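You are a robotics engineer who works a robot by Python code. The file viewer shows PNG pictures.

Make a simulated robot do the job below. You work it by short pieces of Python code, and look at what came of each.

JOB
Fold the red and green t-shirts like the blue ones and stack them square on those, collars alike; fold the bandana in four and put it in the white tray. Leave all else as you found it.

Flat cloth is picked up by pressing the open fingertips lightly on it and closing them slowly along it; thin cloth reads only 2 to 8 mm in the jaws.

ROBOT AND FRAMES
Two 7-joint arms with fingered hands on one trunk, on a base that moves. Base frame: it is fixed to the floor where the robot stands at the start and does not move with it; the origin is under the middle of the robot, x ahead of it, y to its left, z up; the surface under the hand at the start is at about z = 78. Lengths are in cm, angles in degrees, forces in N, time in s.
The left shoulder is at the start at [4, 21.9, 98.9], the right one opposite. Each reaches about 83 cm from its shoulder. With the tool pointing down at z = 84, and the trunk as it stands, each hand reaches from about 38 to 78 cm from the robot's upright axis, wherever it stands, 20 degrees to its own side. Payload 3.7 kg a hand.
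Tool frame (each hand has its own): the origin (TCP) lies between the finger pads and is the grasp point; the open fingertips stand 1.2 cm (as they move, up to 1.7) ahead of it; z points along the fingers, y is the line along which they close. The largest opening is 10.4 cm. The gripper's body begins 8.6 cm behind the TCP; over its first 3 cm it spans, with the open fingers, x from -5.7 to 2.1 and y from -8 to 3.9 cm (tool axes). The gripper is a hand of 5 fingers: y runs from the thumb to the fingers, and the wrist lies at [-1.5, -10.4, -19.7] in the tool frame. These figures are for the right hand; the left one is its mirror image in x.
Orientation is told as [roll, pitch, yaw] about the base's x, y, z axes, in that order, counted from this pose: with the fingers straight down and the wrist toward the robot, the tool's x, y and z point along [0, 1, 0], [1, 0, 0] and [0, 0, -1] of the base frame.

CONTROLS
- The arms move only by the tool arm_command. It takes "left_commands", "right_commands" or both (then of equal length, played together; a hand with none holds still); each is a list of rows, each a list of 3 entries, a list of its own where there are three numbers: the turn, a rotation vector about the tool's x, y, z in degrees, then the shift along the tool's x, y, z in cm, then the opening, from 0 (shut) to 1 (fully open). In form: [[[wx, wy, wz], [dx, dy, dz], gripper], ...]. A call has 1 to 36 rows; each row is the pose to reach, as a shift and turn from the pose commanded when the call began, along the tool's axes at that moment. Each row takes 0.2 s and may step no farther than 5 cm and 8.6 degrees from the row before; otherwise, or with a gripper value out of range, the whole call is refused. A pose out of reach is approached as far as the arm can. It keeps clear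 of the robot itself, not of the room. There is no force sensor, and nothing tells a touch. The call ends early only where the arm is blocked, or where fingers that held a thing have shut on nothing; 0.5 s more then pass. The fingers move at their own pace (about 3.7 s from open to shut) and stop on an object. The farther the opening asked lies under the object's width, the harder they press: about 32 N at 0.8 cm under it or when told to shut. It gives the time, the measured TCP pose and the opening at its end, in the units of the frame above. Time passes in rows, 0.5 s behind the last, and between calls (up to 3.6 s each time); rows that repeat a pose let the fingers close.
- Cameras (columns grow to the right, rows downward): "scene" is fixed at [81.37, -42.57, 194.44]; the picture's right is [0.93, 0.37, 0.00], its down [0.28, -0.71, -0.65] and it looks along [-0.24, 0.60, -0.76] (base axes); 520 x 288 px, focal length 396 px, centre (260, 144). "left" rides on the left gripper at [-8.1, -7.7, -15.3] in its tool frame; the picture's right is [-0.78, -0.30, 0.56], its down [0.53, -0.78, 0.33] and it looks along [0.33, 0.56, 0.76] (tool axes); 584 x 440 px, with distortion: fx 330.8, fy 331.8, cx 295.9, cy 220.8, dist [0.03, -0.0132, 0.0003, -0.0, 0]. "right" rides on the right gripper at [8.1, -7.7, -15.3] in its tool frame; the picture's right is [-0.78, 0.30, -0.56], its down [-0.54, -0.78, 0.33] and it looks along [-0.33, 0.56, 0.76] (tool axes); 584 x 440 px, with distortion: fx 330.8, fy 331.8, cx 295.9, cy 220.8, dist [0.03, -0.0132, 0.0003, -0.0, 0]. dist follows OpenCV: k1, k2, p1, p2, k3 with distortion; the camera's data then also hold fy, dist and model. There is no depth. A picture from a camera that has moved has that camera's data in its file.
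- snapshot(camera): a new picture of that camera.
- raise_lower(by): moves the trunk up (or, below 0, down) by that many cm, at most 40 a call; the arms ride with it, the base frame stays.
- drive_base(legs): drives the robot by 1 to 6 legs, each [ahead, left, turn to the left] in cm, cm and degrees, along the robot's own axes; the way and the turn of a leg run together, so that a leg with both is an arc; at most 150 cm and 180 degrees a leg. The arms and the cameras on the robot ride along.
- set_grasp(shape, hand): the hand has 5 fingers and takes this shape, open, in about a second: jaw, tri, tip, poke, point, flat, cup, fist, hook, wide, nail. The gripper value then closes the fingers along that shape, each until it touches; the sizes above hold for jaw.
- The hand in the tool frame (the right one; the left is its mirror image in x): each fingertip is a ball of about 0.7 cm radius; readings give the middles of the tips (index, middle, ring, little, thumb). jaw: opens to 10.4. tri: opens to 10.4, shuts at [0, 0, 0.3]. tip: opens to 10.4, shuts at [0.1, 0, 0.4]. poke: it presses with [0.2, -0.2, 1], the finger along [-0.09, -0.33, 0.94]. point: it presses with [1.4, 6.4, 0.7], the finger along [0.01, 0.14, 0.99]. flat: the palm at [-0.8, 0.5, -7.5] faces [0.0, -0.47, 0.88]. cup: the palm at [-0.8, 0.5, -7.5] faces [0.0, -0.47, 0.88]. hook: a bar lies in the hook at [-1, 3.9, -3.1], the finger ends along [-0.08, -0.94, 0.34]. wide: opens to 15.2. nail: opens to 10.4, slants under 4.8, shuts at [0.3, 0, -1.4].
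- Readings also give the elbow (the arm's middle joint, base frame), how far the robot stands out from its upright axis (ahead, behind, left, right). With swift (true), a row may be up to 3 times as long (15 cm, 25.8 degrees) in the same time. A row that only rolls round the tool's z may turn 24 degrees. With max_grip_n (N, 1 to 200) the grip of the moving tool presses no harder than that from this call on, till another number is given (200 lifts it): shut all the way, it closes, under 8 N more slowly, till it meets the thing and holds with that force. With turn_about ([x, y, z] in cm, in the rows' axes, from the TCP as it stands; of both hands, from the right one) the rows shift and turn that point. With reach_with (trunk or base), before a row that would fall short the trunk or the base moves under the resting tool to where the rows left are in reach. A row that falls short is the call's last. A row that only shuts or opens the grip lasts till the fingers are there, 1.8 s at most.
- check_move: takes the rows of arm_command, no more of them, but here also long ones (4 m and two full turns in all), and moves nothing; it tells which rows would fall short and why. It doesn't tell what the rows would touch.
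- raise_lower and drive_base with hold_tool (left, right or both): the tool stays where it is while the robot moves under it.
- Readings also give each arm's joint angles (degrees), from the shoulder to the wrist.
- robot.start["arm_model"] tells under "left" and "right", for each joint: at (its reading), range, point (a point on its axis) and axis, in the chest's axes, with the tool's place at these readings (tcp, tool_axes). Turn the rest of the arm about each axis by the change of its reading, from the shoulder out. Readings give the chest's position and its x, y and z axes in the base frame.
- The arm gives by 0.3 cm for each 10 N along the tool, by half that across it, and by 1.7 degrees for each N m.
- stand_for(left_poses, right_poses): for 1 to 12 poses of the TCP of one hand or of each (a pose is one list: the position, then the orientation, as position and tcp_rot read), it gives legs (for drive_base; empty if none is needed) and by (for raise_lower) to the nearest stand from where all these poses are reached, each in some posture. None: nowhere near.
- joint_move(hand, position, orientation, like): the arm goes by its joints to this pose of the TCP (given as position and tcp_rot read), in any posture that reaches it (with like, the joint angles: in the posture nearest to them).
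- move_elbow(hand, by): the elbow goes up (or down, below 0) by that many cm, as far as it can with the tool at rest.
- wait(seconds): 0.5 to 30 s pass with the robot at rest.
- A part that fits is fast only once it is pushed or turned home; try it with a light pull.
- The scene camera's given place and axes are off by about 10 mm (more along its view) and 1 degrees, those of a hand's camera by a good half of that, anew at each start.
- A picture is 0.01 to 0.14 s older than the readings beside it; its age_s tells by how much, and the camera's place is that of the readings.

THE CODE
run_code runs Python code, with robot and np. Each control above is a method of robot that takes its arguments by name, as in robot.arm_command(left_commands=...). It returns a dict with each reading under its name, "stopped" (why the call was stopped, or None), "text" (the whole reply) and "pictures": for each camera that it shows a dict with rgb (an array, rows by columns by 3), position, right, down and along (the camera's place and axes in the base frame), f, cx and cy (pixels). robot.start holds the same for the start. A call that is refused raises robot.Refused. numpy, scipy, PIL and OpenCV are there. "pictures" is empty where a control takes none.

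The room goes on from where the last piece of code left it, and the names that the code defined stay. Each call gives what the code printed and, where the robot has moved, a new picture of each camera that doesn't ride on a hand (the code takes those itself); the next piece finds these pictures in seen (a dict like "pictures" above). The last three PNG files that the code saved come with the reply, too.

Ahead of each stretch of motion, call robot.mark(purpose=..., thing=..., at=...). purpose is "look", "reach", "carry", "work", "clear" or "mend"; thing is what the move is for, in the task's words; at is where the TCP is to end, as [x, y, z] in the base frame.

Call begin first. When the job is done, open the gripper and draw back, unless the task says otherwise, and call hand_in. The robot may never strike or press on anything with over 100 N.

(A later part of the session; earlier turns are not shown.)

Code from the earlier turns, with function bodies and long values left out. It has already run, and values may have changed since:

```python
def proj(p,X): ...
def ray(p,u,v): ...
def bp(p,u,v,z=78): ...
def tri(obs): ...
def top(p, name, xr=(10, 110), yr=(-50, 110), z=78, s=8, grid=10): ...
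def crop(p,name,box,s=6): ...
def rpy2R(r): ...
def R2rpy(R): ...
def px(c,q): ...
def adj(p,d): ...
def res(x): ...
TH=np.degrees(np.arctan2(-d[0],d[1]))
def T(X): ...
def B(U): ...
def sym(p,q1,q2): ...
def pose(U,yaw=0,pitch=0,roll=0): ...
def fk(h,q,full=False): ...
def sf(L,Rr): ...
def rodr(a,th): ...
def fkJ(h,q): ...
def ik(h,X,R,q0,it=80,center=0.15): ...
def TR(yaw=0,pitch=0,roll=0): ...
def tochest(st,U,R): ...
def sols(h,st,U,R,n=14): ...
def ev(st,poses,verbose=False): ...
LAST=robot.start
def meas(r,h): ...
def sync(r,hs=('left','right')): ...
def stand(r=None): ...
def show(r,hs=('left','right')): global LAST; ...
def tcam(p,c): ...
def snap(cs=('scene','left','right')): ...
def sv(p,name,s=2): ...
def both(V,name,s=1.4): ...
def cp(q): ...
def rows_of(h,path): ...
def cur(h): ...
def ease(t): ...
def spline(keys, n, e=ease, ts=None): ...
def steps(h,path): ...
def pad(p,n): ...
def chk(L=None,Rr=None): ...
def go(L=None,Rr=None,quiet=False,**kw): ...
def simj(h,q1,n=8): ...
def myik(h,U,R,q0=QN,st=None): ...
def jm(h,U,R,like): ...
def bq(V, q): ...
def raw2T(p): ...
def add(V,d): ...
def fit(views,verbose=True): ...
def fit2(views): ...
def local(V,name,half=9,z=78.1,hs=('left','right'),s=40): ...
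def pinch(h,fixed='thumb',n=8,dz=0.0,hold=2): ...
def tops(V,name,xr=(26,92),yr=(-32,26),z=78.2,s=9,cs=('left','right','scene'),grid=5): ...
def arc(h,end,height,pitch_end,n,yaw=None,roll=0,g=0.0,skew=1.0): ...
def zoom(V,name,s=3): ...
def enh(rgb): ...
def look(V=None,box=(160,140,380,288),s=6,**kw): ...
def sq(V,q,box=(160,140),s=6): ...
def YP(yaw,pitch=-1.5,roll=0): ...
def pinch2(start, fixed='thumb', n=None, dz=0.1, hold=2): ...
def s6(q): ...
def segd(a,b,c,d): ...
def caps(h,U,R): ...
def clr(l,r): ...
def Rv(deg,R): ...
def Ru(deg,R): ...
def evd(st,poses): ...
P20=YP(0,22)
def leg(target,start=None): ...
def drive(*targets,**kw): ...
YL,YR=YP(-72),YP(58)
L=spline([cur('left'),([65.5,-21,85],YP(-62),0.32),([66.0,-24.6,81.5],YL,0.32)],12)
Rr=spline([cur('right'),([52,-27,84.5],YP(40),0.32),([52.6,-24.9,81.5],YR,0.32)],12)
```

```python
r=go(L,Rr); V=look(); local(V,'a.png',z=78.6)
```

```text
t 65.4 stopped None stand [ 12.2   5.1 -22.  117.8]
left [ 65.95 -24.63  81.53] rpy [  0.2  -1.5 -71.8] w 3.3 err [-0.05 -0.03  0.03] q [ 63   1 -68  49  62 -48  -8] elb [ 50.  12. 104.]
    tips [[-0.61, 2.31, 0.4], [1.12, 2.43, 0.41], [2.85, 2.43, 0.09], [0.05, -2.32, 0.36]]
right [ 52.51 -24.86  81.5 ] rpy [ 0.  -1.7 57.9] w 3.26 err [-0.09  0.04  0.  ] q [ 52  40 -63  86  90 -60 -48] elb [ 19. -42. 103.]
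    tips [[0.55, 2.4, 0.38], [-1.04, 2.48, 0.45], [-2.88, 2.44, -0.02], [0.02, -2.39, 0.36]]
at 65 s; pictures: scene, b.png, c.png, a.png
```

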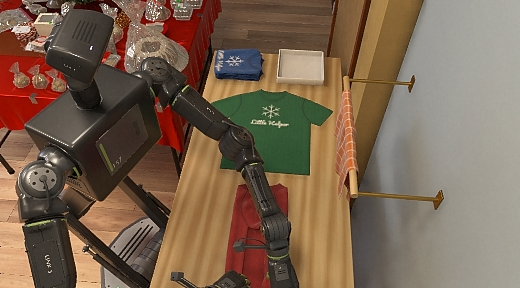

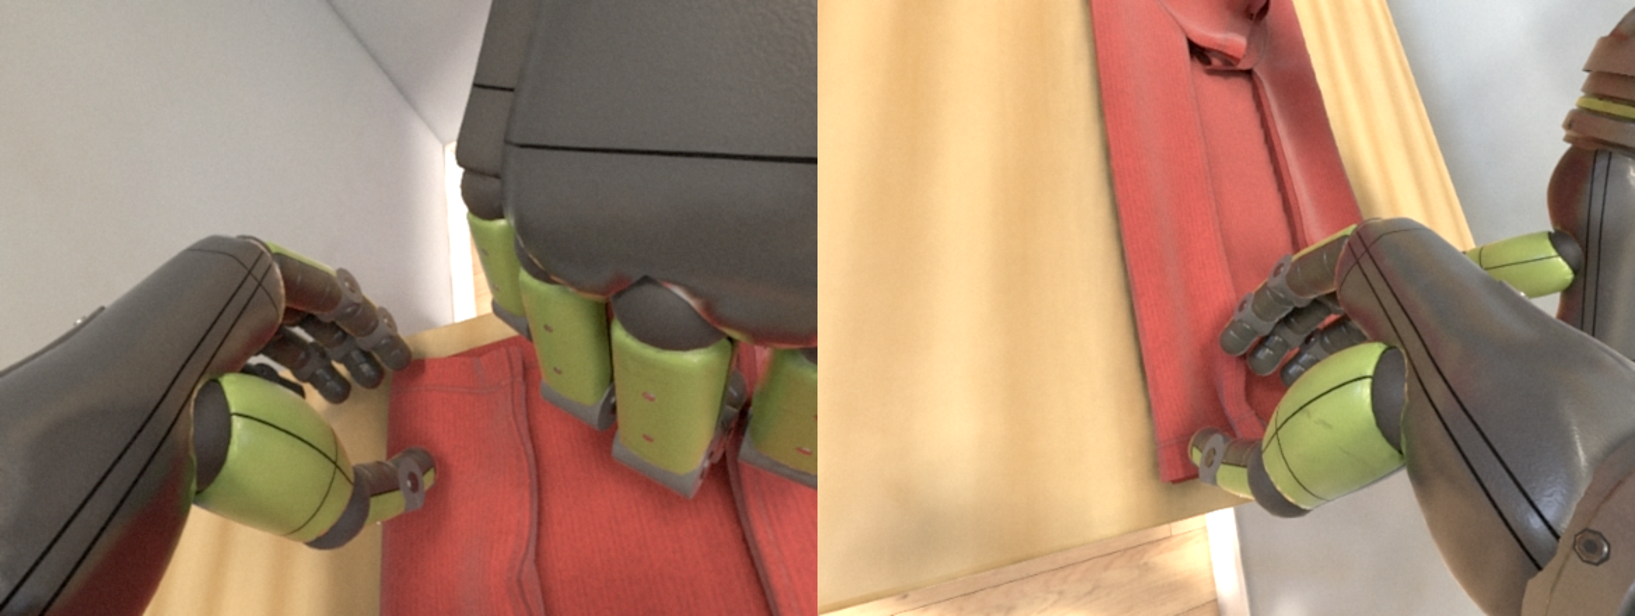

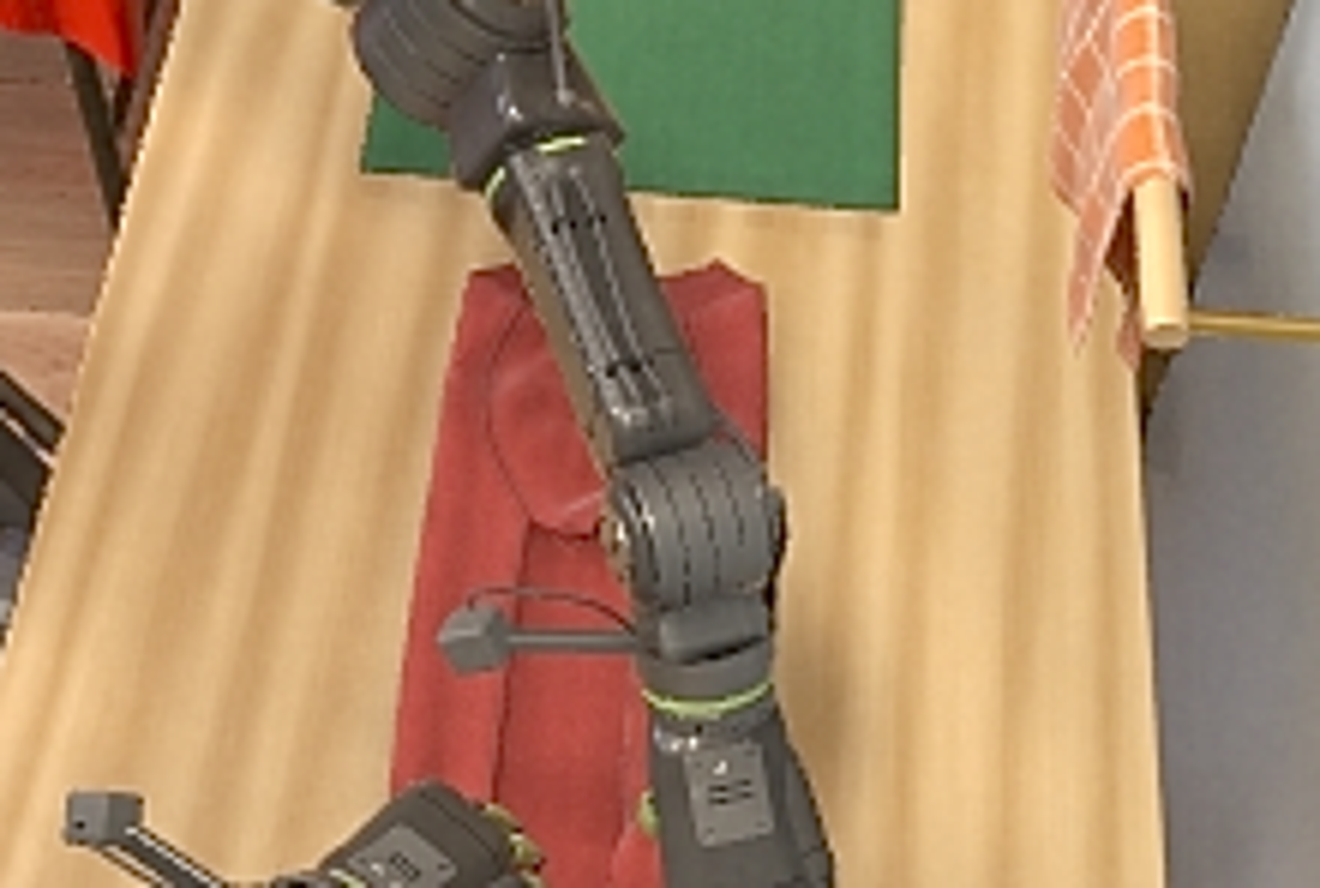

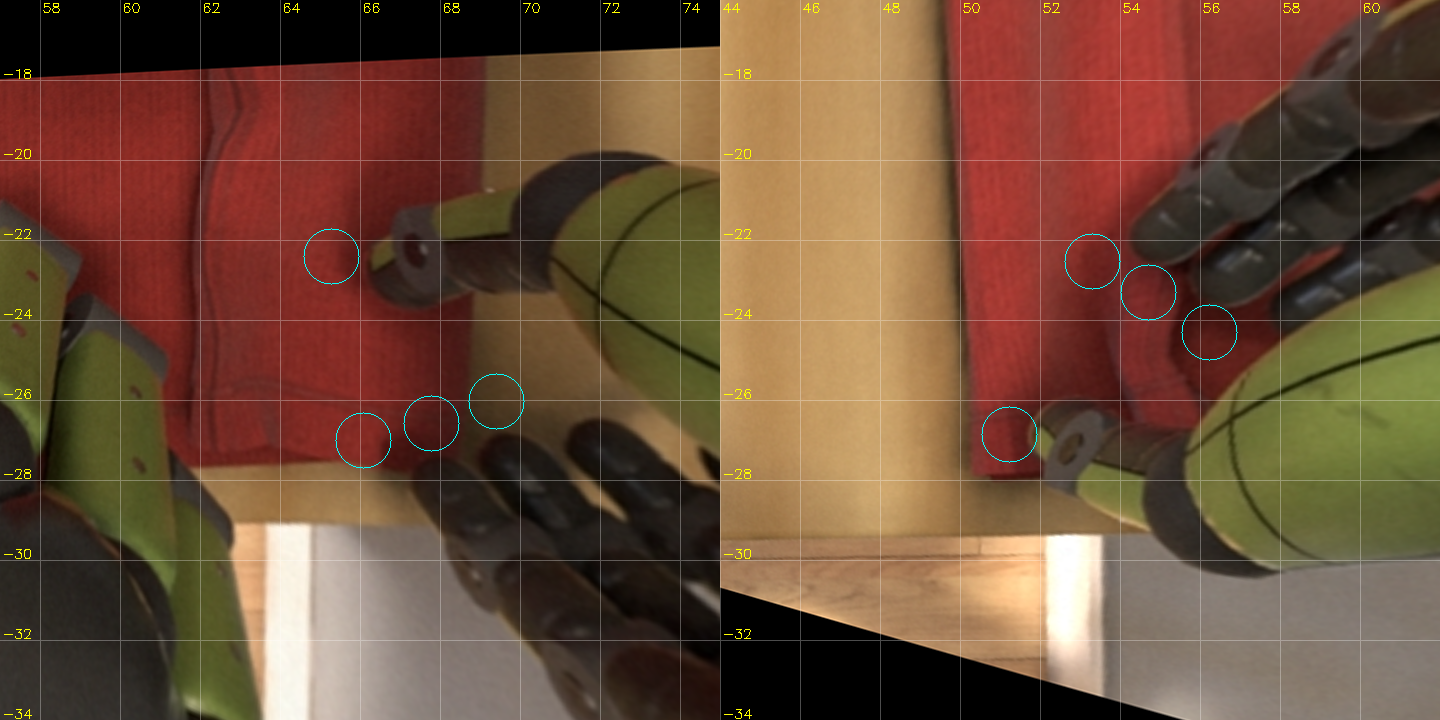

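```python
robot.mark(purpose='work',thing='red t-shirt, pinch the hem corners',at=list(B([65.4,-22,79.2])))
L=spline([cur('left'),([66.2,-24.6,79.1],YL,0.32)],4); Rr=spline([cur('right'),([52.3,-24.8,79.1],YR,0.32)],4)
L+=pinch2(L[-1],'thumb',dz=0.05); Rr+=pinch2(Rr[-1],'fingers',dz=0.05)
print([round(float(clr(a,b)),1) for a,b in zip(L,Rr)])
r=go(L,Rr); V=look(); zoom({c:dict(V[c],rgb=enh(V[c]['rgb'])) for c in V},'b.png')
```

```text
[3.8, 3.8, 3.8, 3.8, 3.8, 3.8, 3.8, 3.8, 3.8, 3.9, 3.9, 4.1, 4.1]
t 68.5 stopped None stand [ 12.2   5.1 -22.  117.7]
left [ 65.43 -22.19  79.44] rpy [  0.1  -1.8 -72.2] w 0.64 err [ 0.06 -0.15  0.29] q [ 60   6 -70  55  62 -46  -7] elb [ 50.  15. 103.]
    tips [[-0.81, 1.44, 0.5], [1.23, 0.59, 0.23], [2.83, 0.72, 0.09], [-0.53, -0.13, -0.1]]
right [ 53.16 -23.49  79.4 ] rpy [-0.1 -1.8 57.8] w 0.35 err [0.05 0.01 0.25] q [ 51  38 -65  84  88 -58 -49] elb [ 20. -41. 102.]
    tips [[0.74, 1.09, 0.39], [-1.17, 0.72, 0.27], [-2.84, 0.39, 0.13], [0.07, 0.17, -0.15]]
at 68 s; pictures: scene, a.png, c.png, b.png
```

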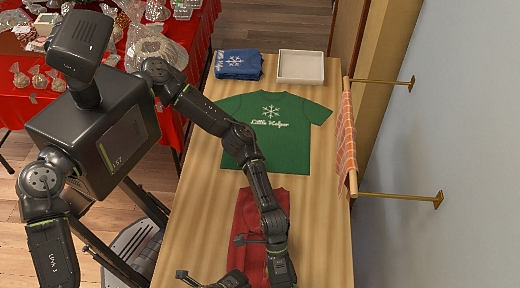

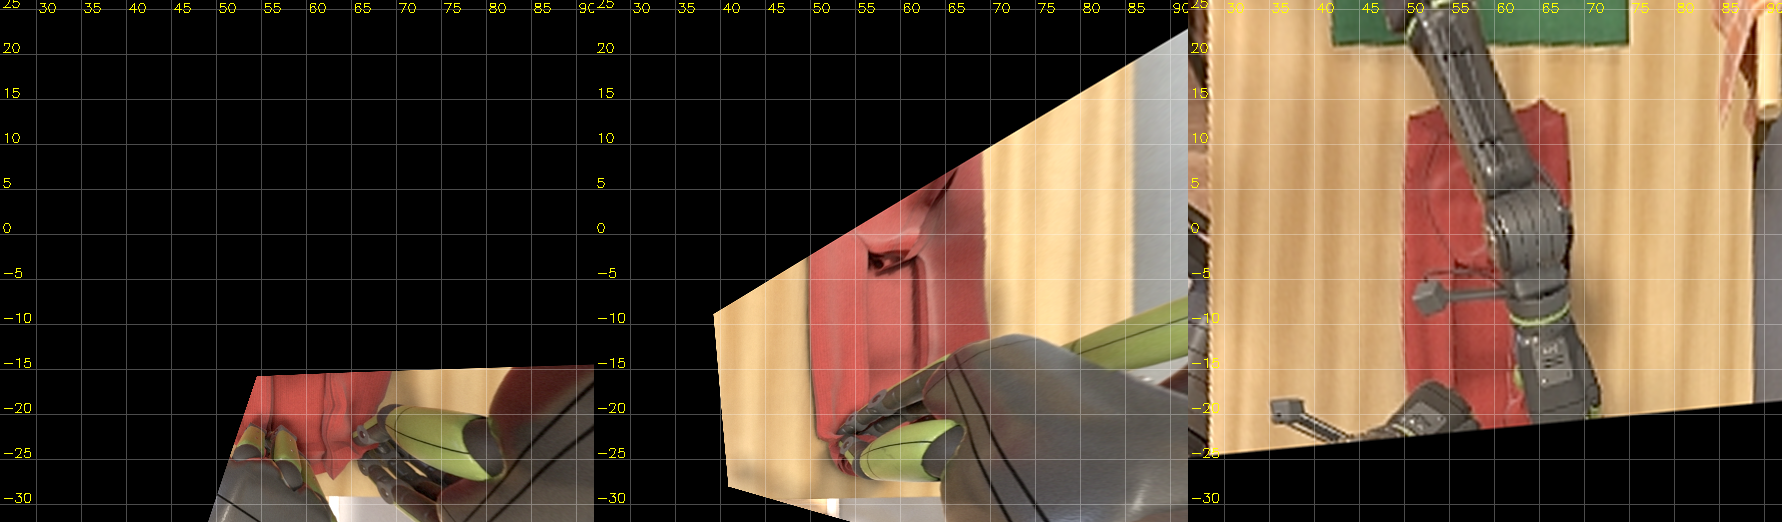

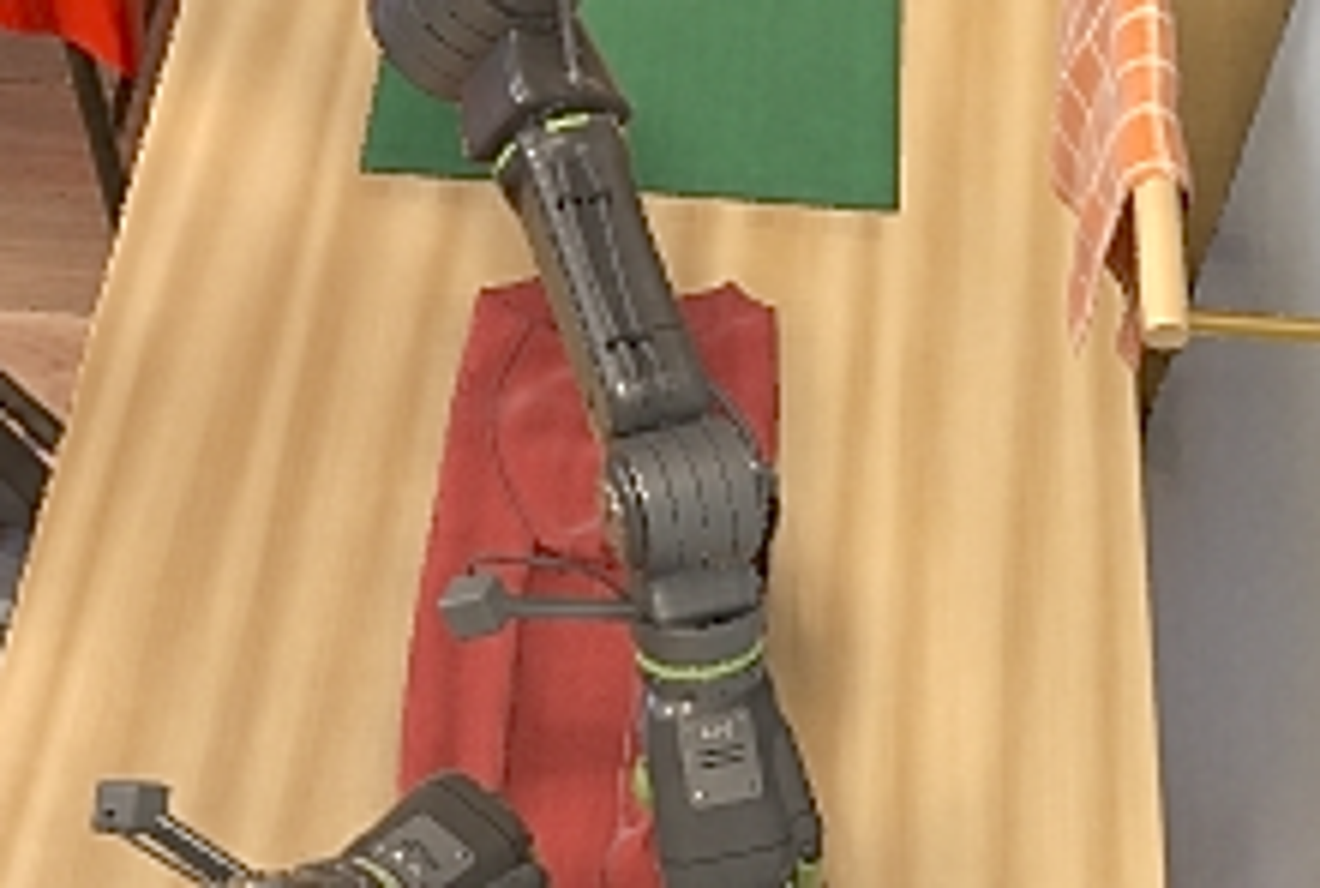

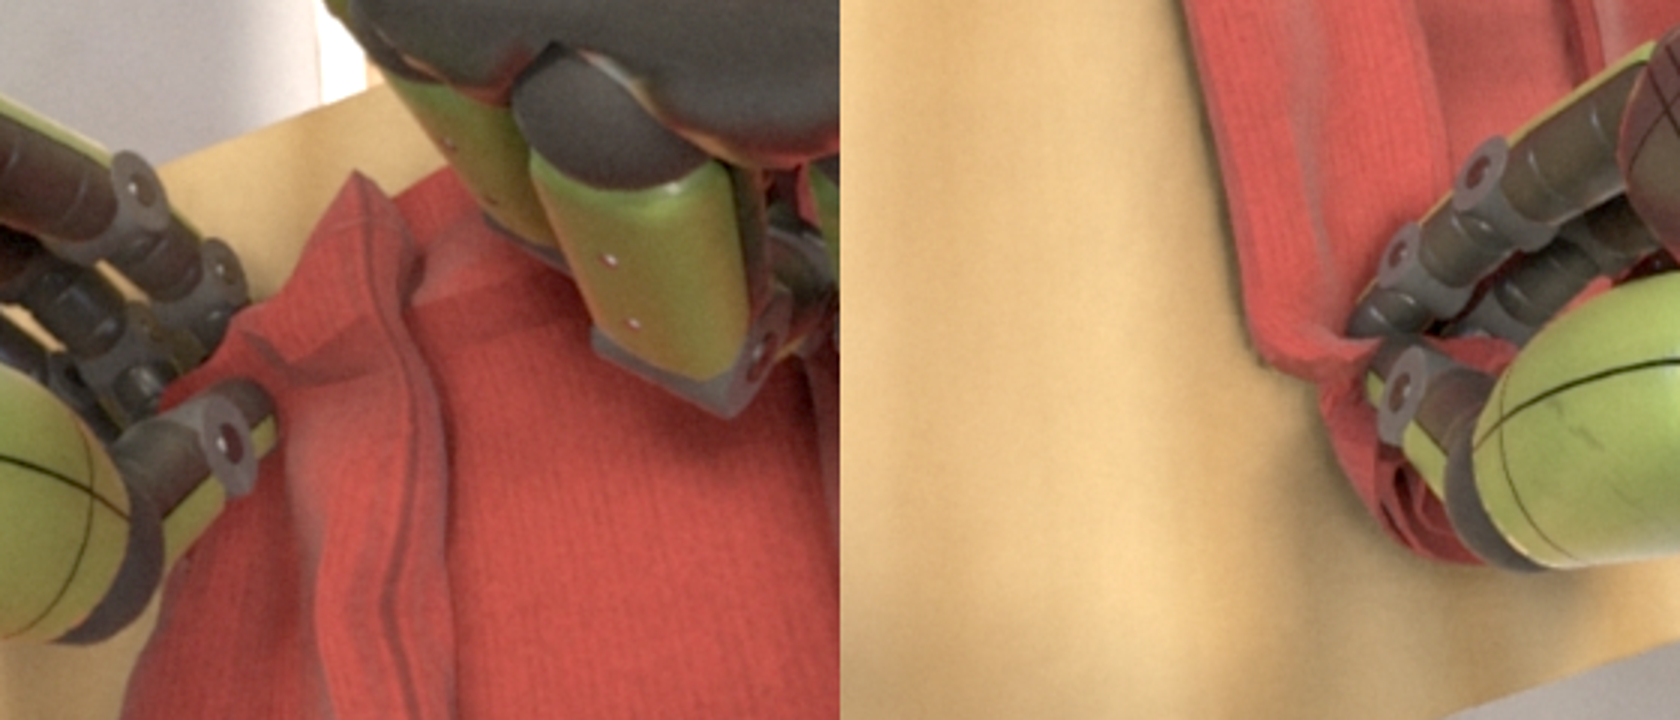

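```python
robot.mark(purpose='work',thing='red t-shirt, fold hem to shoulders',at=list(B([65.9,9.3,82])))
L=arc('left',[65.9,9.3,82.0],10.5,Rv(-42,YL),20); Rr=arc('right',[53.1,8.0,82.0],10.5,Rv(-32,YR),20)
print([round(float(clr(a,b)),1) for a,b in zip(L,Rr)])
chk(L,Rr)
r=go(L,Rr); V=look()
```

```text
[4.1, 4.1, 4.2, 4.2, 4.2, 4.3, 4.3, 4.4, 4.5, 4.5, 4.6, 4.7, 4.7, 4.8, 4.8, 4.9, 4.9, 4.9, 4.9, 4.9]
CHECK every row is in reach
left fingertips at the last pose, as now bent (base frame): [[60.9, 25.9, 82.8], [62.0, 27.5, 82.0], [63.3, 28.3, 81.8], [64.4, 29.8, 82.5], [60.1, 27.3, 82.1]]
right fingertips at the last pose, as now bent (base frame): [[48.4, 23.4, 81.0], [50.0, 22.9, 81.7], [51.5, 22.3, 82.5], [52.7, 22.8, 84.0], [48.6, 22.8, 82.1]]
t 73.6 stopped None stand [ 12.3   5.5 -22.  117.8]
left [65.91  9.36 81.99] rpy [-15.7 -41.2 -66. ] w 0.06 err [ 0.01  0.06 -0.01] q [ 11  47 -22  80 135 -49 -84] elb [38. 43. 97.]
    tips [[-0.76, 1.63, 0.55], [1.07, -0.1, -0.05], [2.78, 0.33, 0.08], [-0.62, 0.18, -0.06]]
right [53.08  7.97 82.  ] rpy [-18.   25.2  54.4] w 0.1 err [-0.02 -0.03  0.  ] q [ 67 -15 -93  77  50 -79   9] elb [ 37. -18. 106.]
    tips [[0.78, 1.25, 0.39], [-1.05, 0.93, 0.49], [-2.85, 0.2, 0.02], [0.35, 0.31, -0.1]]
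at 74 s; pictures: scene, b.png, a.png, c.png
```

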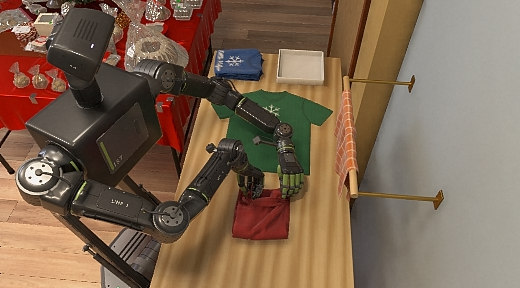

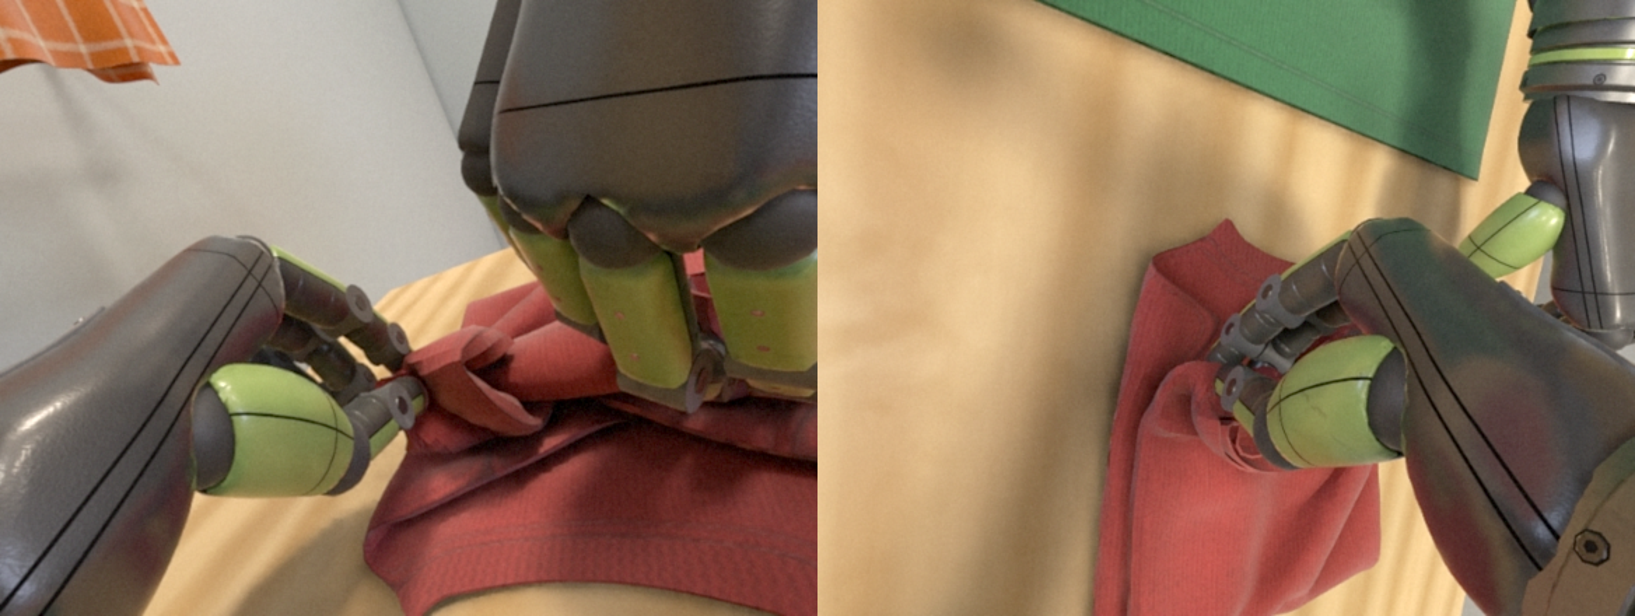

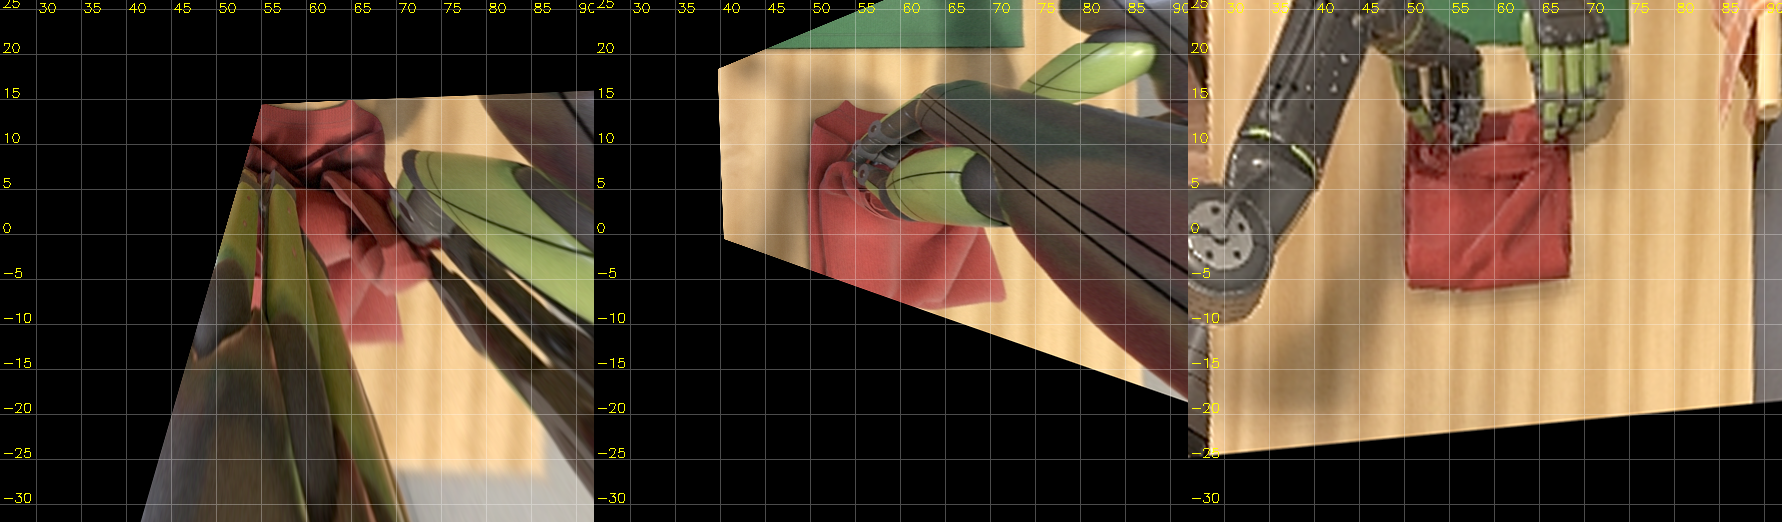

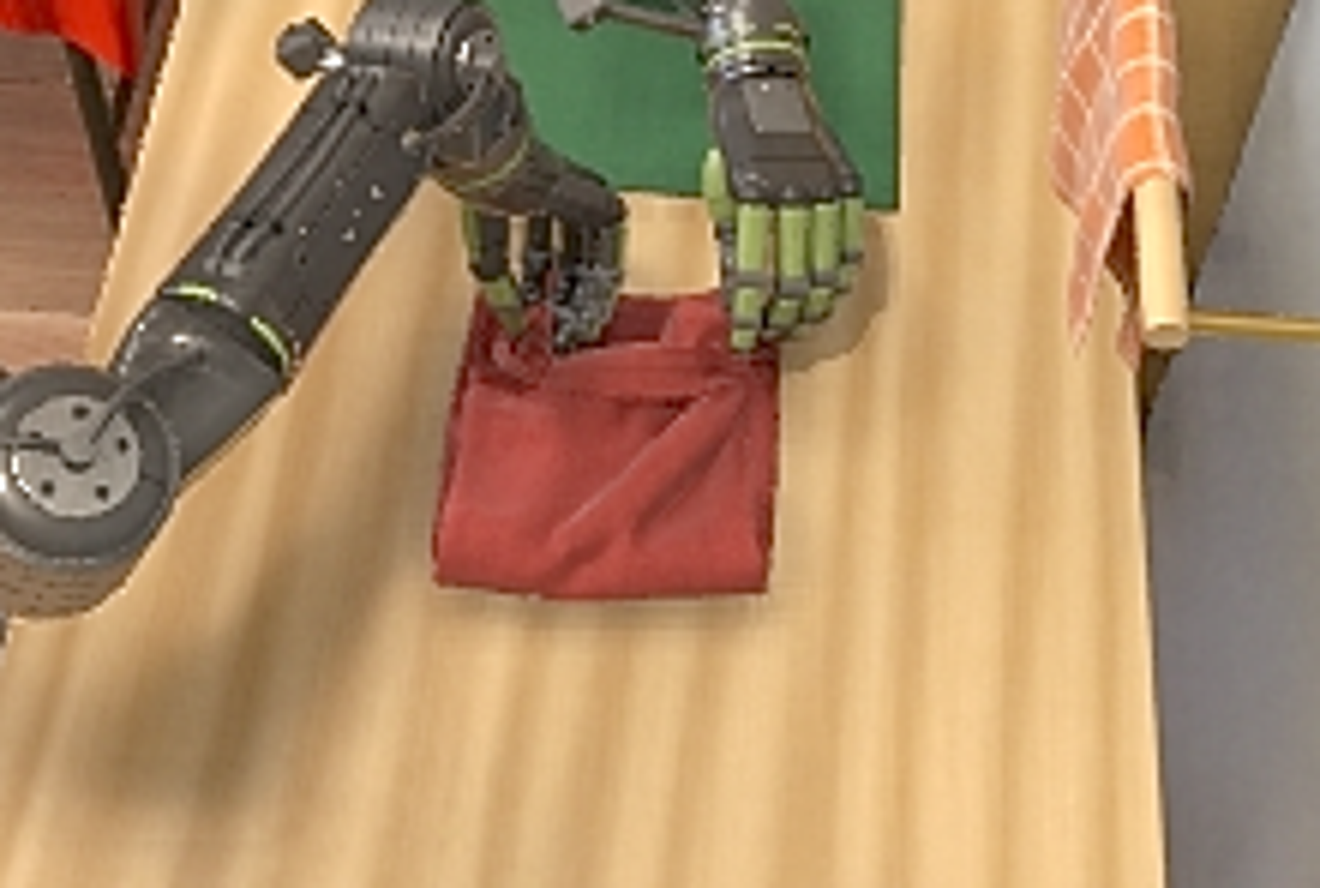

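```python
robot.mark(purpose='clear',thing='red t-shirt, hem',at=list(B([66,8,87])))
RLe,RRe=Rv(-42,YL),Rv(-32,YR)
L=spline([cur('left'),([66.8,8.3,82.0],RLe,0)],2); Rr=spline([cur('right'),([52.7,8.0,81.8],RRe,0)],2)
L+=spline([L[-1],([66.8,8.9,82.9],RLe,0.3)],6,e=lambda t:t); Rr+=spline([Rr[-1],([52.7,8.5,82.6],RRe,0.3)],6,e=lambda t:t)
L+=spline([L[-1],([66.6,10.2,85],Rv(-32,YL),0.3),([66,6,88],Rv(-5,YL),0.3)],7); Rr+=spline([Rr[-1],([52.7,9.5,85],Rv(-22,YR),0.3),([52.5,4,88],Rv(0,YR),0.3)],7)
chk(L,Rr)
r=go(L,Rr); V=look(box=(200,160,330,260),s=10,xr=(40,80),yr=(-15,25),s_=None) if False else look(box=(200,160,330,260),s=10,xr=(40,80),yr=(-15,25))
```

```text
CHECK every row is in reach
left fingertips at the last pose, as now bent (base frame): [[61.9, 22.4, 87.6], [62.6, 24.9, 88.0], [64.1, 25.6, 87.9], [65.4, 26.5, 89.1], [61.2, 23.7, 88.2]]
right fingertips at the last pose, as now bent (base frame): [[48.8, 19.9, 87.5], [50.4, 19.2, 87.6], [52.0, 18.0, 87.9], [53.4, 17.8, 89.2], [49.0, 18.9, 88.1]]
t 77.1 stopped None stand [ 12.3   5.4 -22.  117.8]
left [65.97  6.06 88.05] rpy [ -1.6  -6.4 -72.1] w 3.04 err [-0.03  0.06  0.05] q [ 47  57 -54 101  82 -50 -18] elb [ 47.  43. 106.]
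    tips [[-0.56, 2.25, 0.33], [1.1, 2.28, 0.36], [2.78, 2.32, -0.04], [-0.07, -2.43, 0.26]]
right [52.42  3.99 88.06] rpy [-0.1 -1.5 58.1] w 3.1 err [-0.08 -0.01  0.06] q [ 64  11 -80  99  62 -59   4] elb [ 32. -31. 105.]
    tips [[0.66, 2.31, 0.29], [-1.11, 2.29, 0.47], [-2.81, 2.2, 0.05], [-0.01, -2.31, 0.29]]
at 77 s; pictures: scene, b.png, a.png, c.png
```

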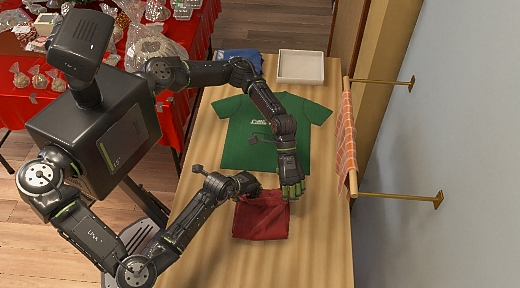

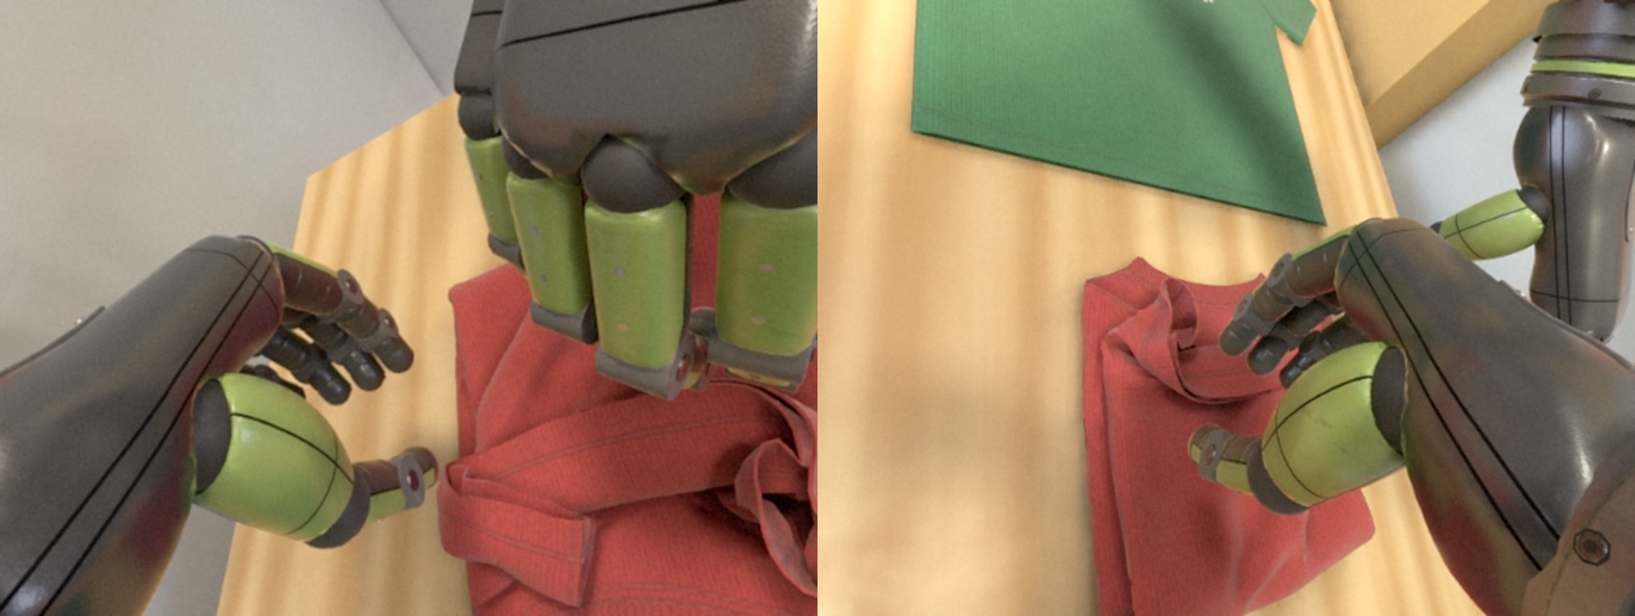

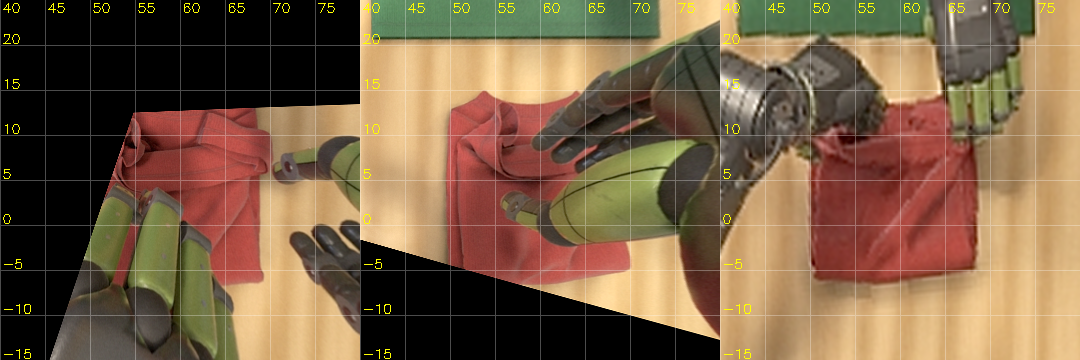

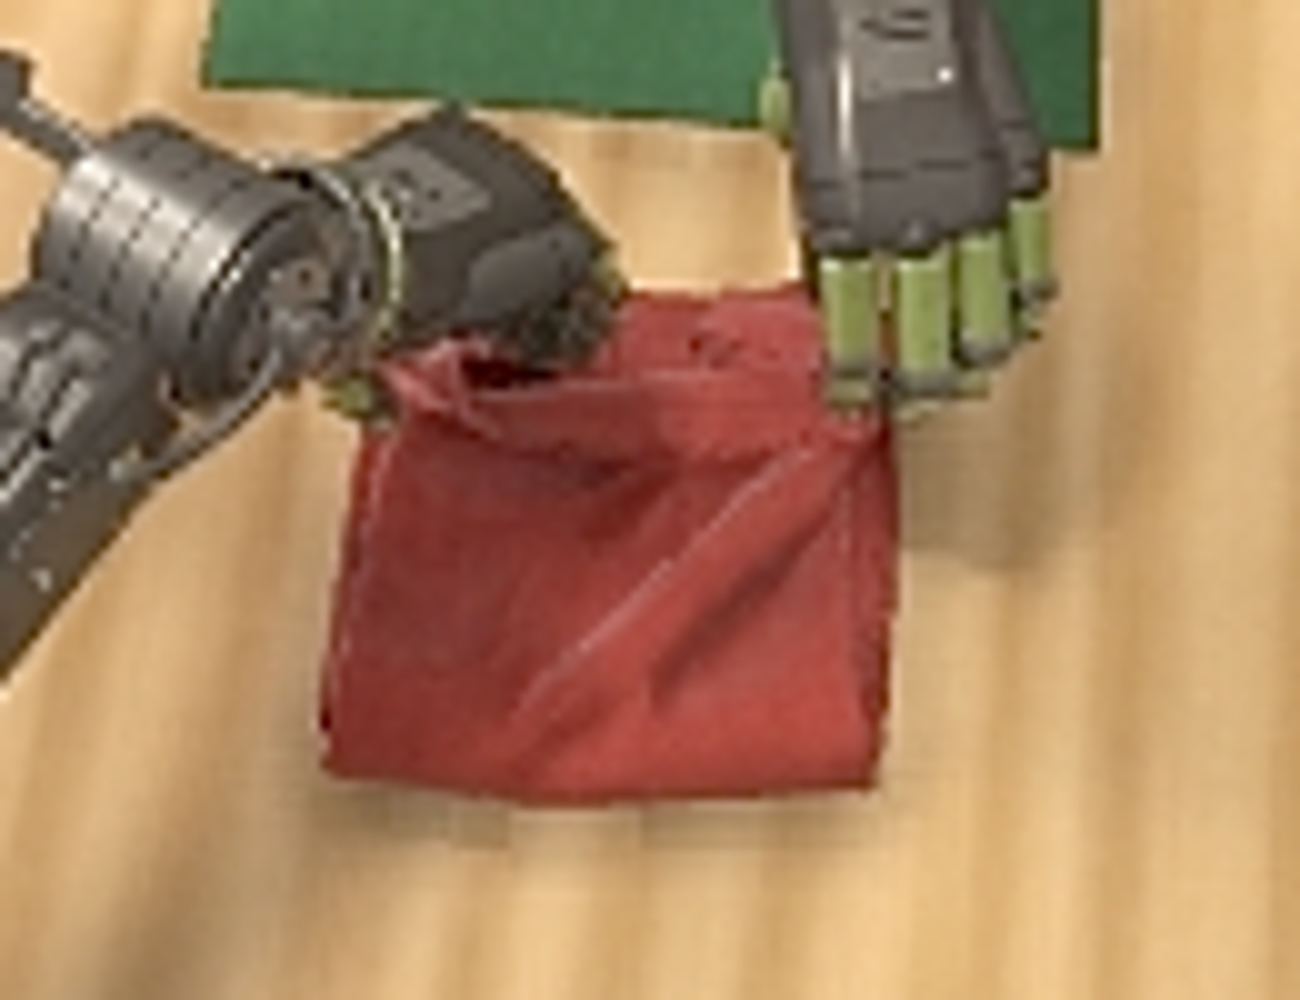

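```python
S=lambda q:sq(V,q,(200,160),10)
for n,ob in {'fold far corner':[bq(V,(449,291)),S((880,785)),bq(V,(1376,535))],'hem edge near':[bq(V,(1215,401)),S((525,455)),bq(V,(745,378))],'flap tip':[bq(V,(580,606)),S((690,330))],'shoulder near':[bq(V,(1087,281))],'wrinkle':[bq(V,(1235,610)),S((510,715))],'curl top':[bq(V,(1172,278)),S((450,345))]}.items():
    if len(ob)>1: X,e=tri(ob); print(n,np.round(X,1),e)
for z in (79.5,80,80.5,81): print(z,[np.round(bp(*bq(V,q),z)[:2],1).tolist() for q in [(447,466),(600,402),(745,378),(590,515),(580,606),(1180,375),(1215,401),(1172,278)]],[np.round(bp(*S(q),z)[:2],1).tolist() for q in [(525,455),(700,460),(820,440)]])
```

```text
fold far corner [68.5 -5.  79.3] [array([0.1, 1. ]), array([ 0.3, -0.7]), array([-0.5,  3.6])]
hem edge near [55.4  4.7 81.5] [array([-4.7, -0.1]), array([-1.7, -0.8]), array([-21.1,  -0.9])]
flap tip [61.8 12.  79.2] [array([14.7, -9.3]), array([ 2.5, -1.4])]
wrinkle [56.1 -5.2 80.8] [array([ 4.9, -7.2]), array([-1.3,  1.1])]
curl top [53.2 10.2 81.8] [array([-5.8, 19.1]), array([ 1.2, -4.5])]
79.5 [[68.8, 6.3], [60.2, 4.2], [54.4, 4.3], [61.6, 9.1], [62.6, 12.5], [54.9, 6.7], [57.1, 5.0], [55.2, 13.0]] [[55.8, 5.7], [61.7, 6.0], [65.7, 7.2]]
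80 [[68.5, 6.4], [60.1, 4.4], [54.4, 4.4], [61.4, 9.2], [62.4, 12.5], [54.6, 6.6], [56.8, 4.9], [54.9, 12.8]] [[55.8, 5.4], [61.7, 5.7], [65.7, 6.9]]
80.5 [[68.2, 6.6], [60.0, 4.6], [54.4, 4.6], [61.3, 9.3], [62.3, 12.5], [54.4, 6.5], [56.5, 4.8], [54.7, 12.5]] [[55.9, 5.1], [61.7, 5.4], [65.7, 6.6]]
81 [[67.9, 6.7], [59.9, 4.8], [54.4, 4.8], [61.2, 9.3], [62.1, 12.5], [54.1, 6.3], [56.1, 4.8], [54.4, 12.3]] [[55.9, 4.8], [61.8, 5.1], [65.7, 6.3]]
at 77 s; pictures: none, as the robot has not moved
```

```python
for yl,pl,yr,pr,ul,ur in [(-85,22,75,22,64,53.3),(-75,15,60,15,64.5,53),(-72,12,58,12,64.5,52.6),(-60,15,58,15,64.3,52.6),(-90,10,58,10,64.5,52.6)]:
    print(yl,pl,yr,pr,round(float(clr(([ul,6.3,82],YP(yl,pl)),([ur,1.5,82],YP(yr,pr)))),1))
```

```text
-85 22 75 22 0.1
-75 15 60 15 2.7
-72 12 58 12 3.5
-60 15 58 15 0.4
-90 10 58 10 3.0
at 77 s; pictures: none, as the robot has not moved
```

```python
robot.mark(purpose='work',thing='red t-shirt, smooth the hem',at=list(B([64.4,15.2,81.4])))
A,Bq=YP(-72,14),YP(58,14)
L=spline([cur('left'),([64.6,6.2,84.5],A,0.3),([64.4,6.3,81.6],A,0.3)],5); Rr=spline([cur('right'),([52.7,1.4,84.5],Bq,0.3),([52.7,1.2,81.7],Bq,0.3)],5)
L+=spline([L[-1],([64.4,15.0,81.4],A,0.3)],9); Rr+=spline([Rr[-1],([52.6,10.8,81.4],Bq,0.3)],9)
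L+=spline([L[-1],([64.6,15.2,84],YP(-72,10),0.3),([66,6,88],YL,0.38),([66.3,-3,86],YL,0.42)],9); Rr+=spline([Rr[-1],([52.5,11,84],YP(58,10),0.3),([52.3,3,88],YR,0.38),([52.3,-5,86],YR,0.42)],9)
print(min(clr(a,b) for a,b in zip(L,Rr)))
chk(L,Rr)
def lookp(box=(200,160,330,260),s=10,xr=(40,80),yr=(-15,25),z=79):
    V=snap(); Ve={c:dict(V[c],rgb=enh(V[c]['rgb'])) for c in V}
    both(Ve,'b.png'); tops(Ve,'a.png',xr=xr,yr=yr,z=z,s=int(560/(xr[1]-xr[0]))); crop(Ve['scene'],'c.png',box,s); return V
r=go(L,Rr); V=lookp()
```

```text
2.2517813018255444
CHECK every row is in reach
left fingertips at the last pose, as now bent (base frame): [[65.2, 13.5, 85.7], [66.7, 14.4, 85.7], [68.1, 15.4, 86.1], [69.4, 16.1, 87.3], [63.1, 17.7, 85.7]]
right fingertips at the last pose, as now bent (base frame): [[51.6, 12.2, 85.7], [53.3, 11.8, 85.7], [54.9, 11.3, 86.0], [56.4, 11.1, 87.3], [50.9, 7.6, 85.6]]
t 82.4 stopped None stand [ 12.3   5.3 -22.  117.7]
left [66.27 -3.02 86.04] rpy [ -0.1  -1.6 -72. ] w 4.26 err [-0.03 -0.02  0.04] q [ 54  40 -61  93  68 -57  -7] elb [ 51.  34. 104.]
    tips [[-0.52, 2.76, 0.32], [1.12, 2.96, 0.41], [2.86, 2.88, 0.14], [-0.02, -2.94, 0.29]]
right [52.29 -5.04 86.05] rpy [-0.1 -1.6 58. ] w 4.32 err [-0.01 -0.04  0.05] q [ 64  24 -80 101  71 -54  -7] elb [ 28. -37. 105.]
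    tips [[0.64, 2.91, 0.41], [-1.08, 2.86, 0.44], [-2.74, 2.89, 0.09], [-0.02, -2.96, 0.25]]
at 82 s; pictures: scene, b.png, a.png, c.png
```

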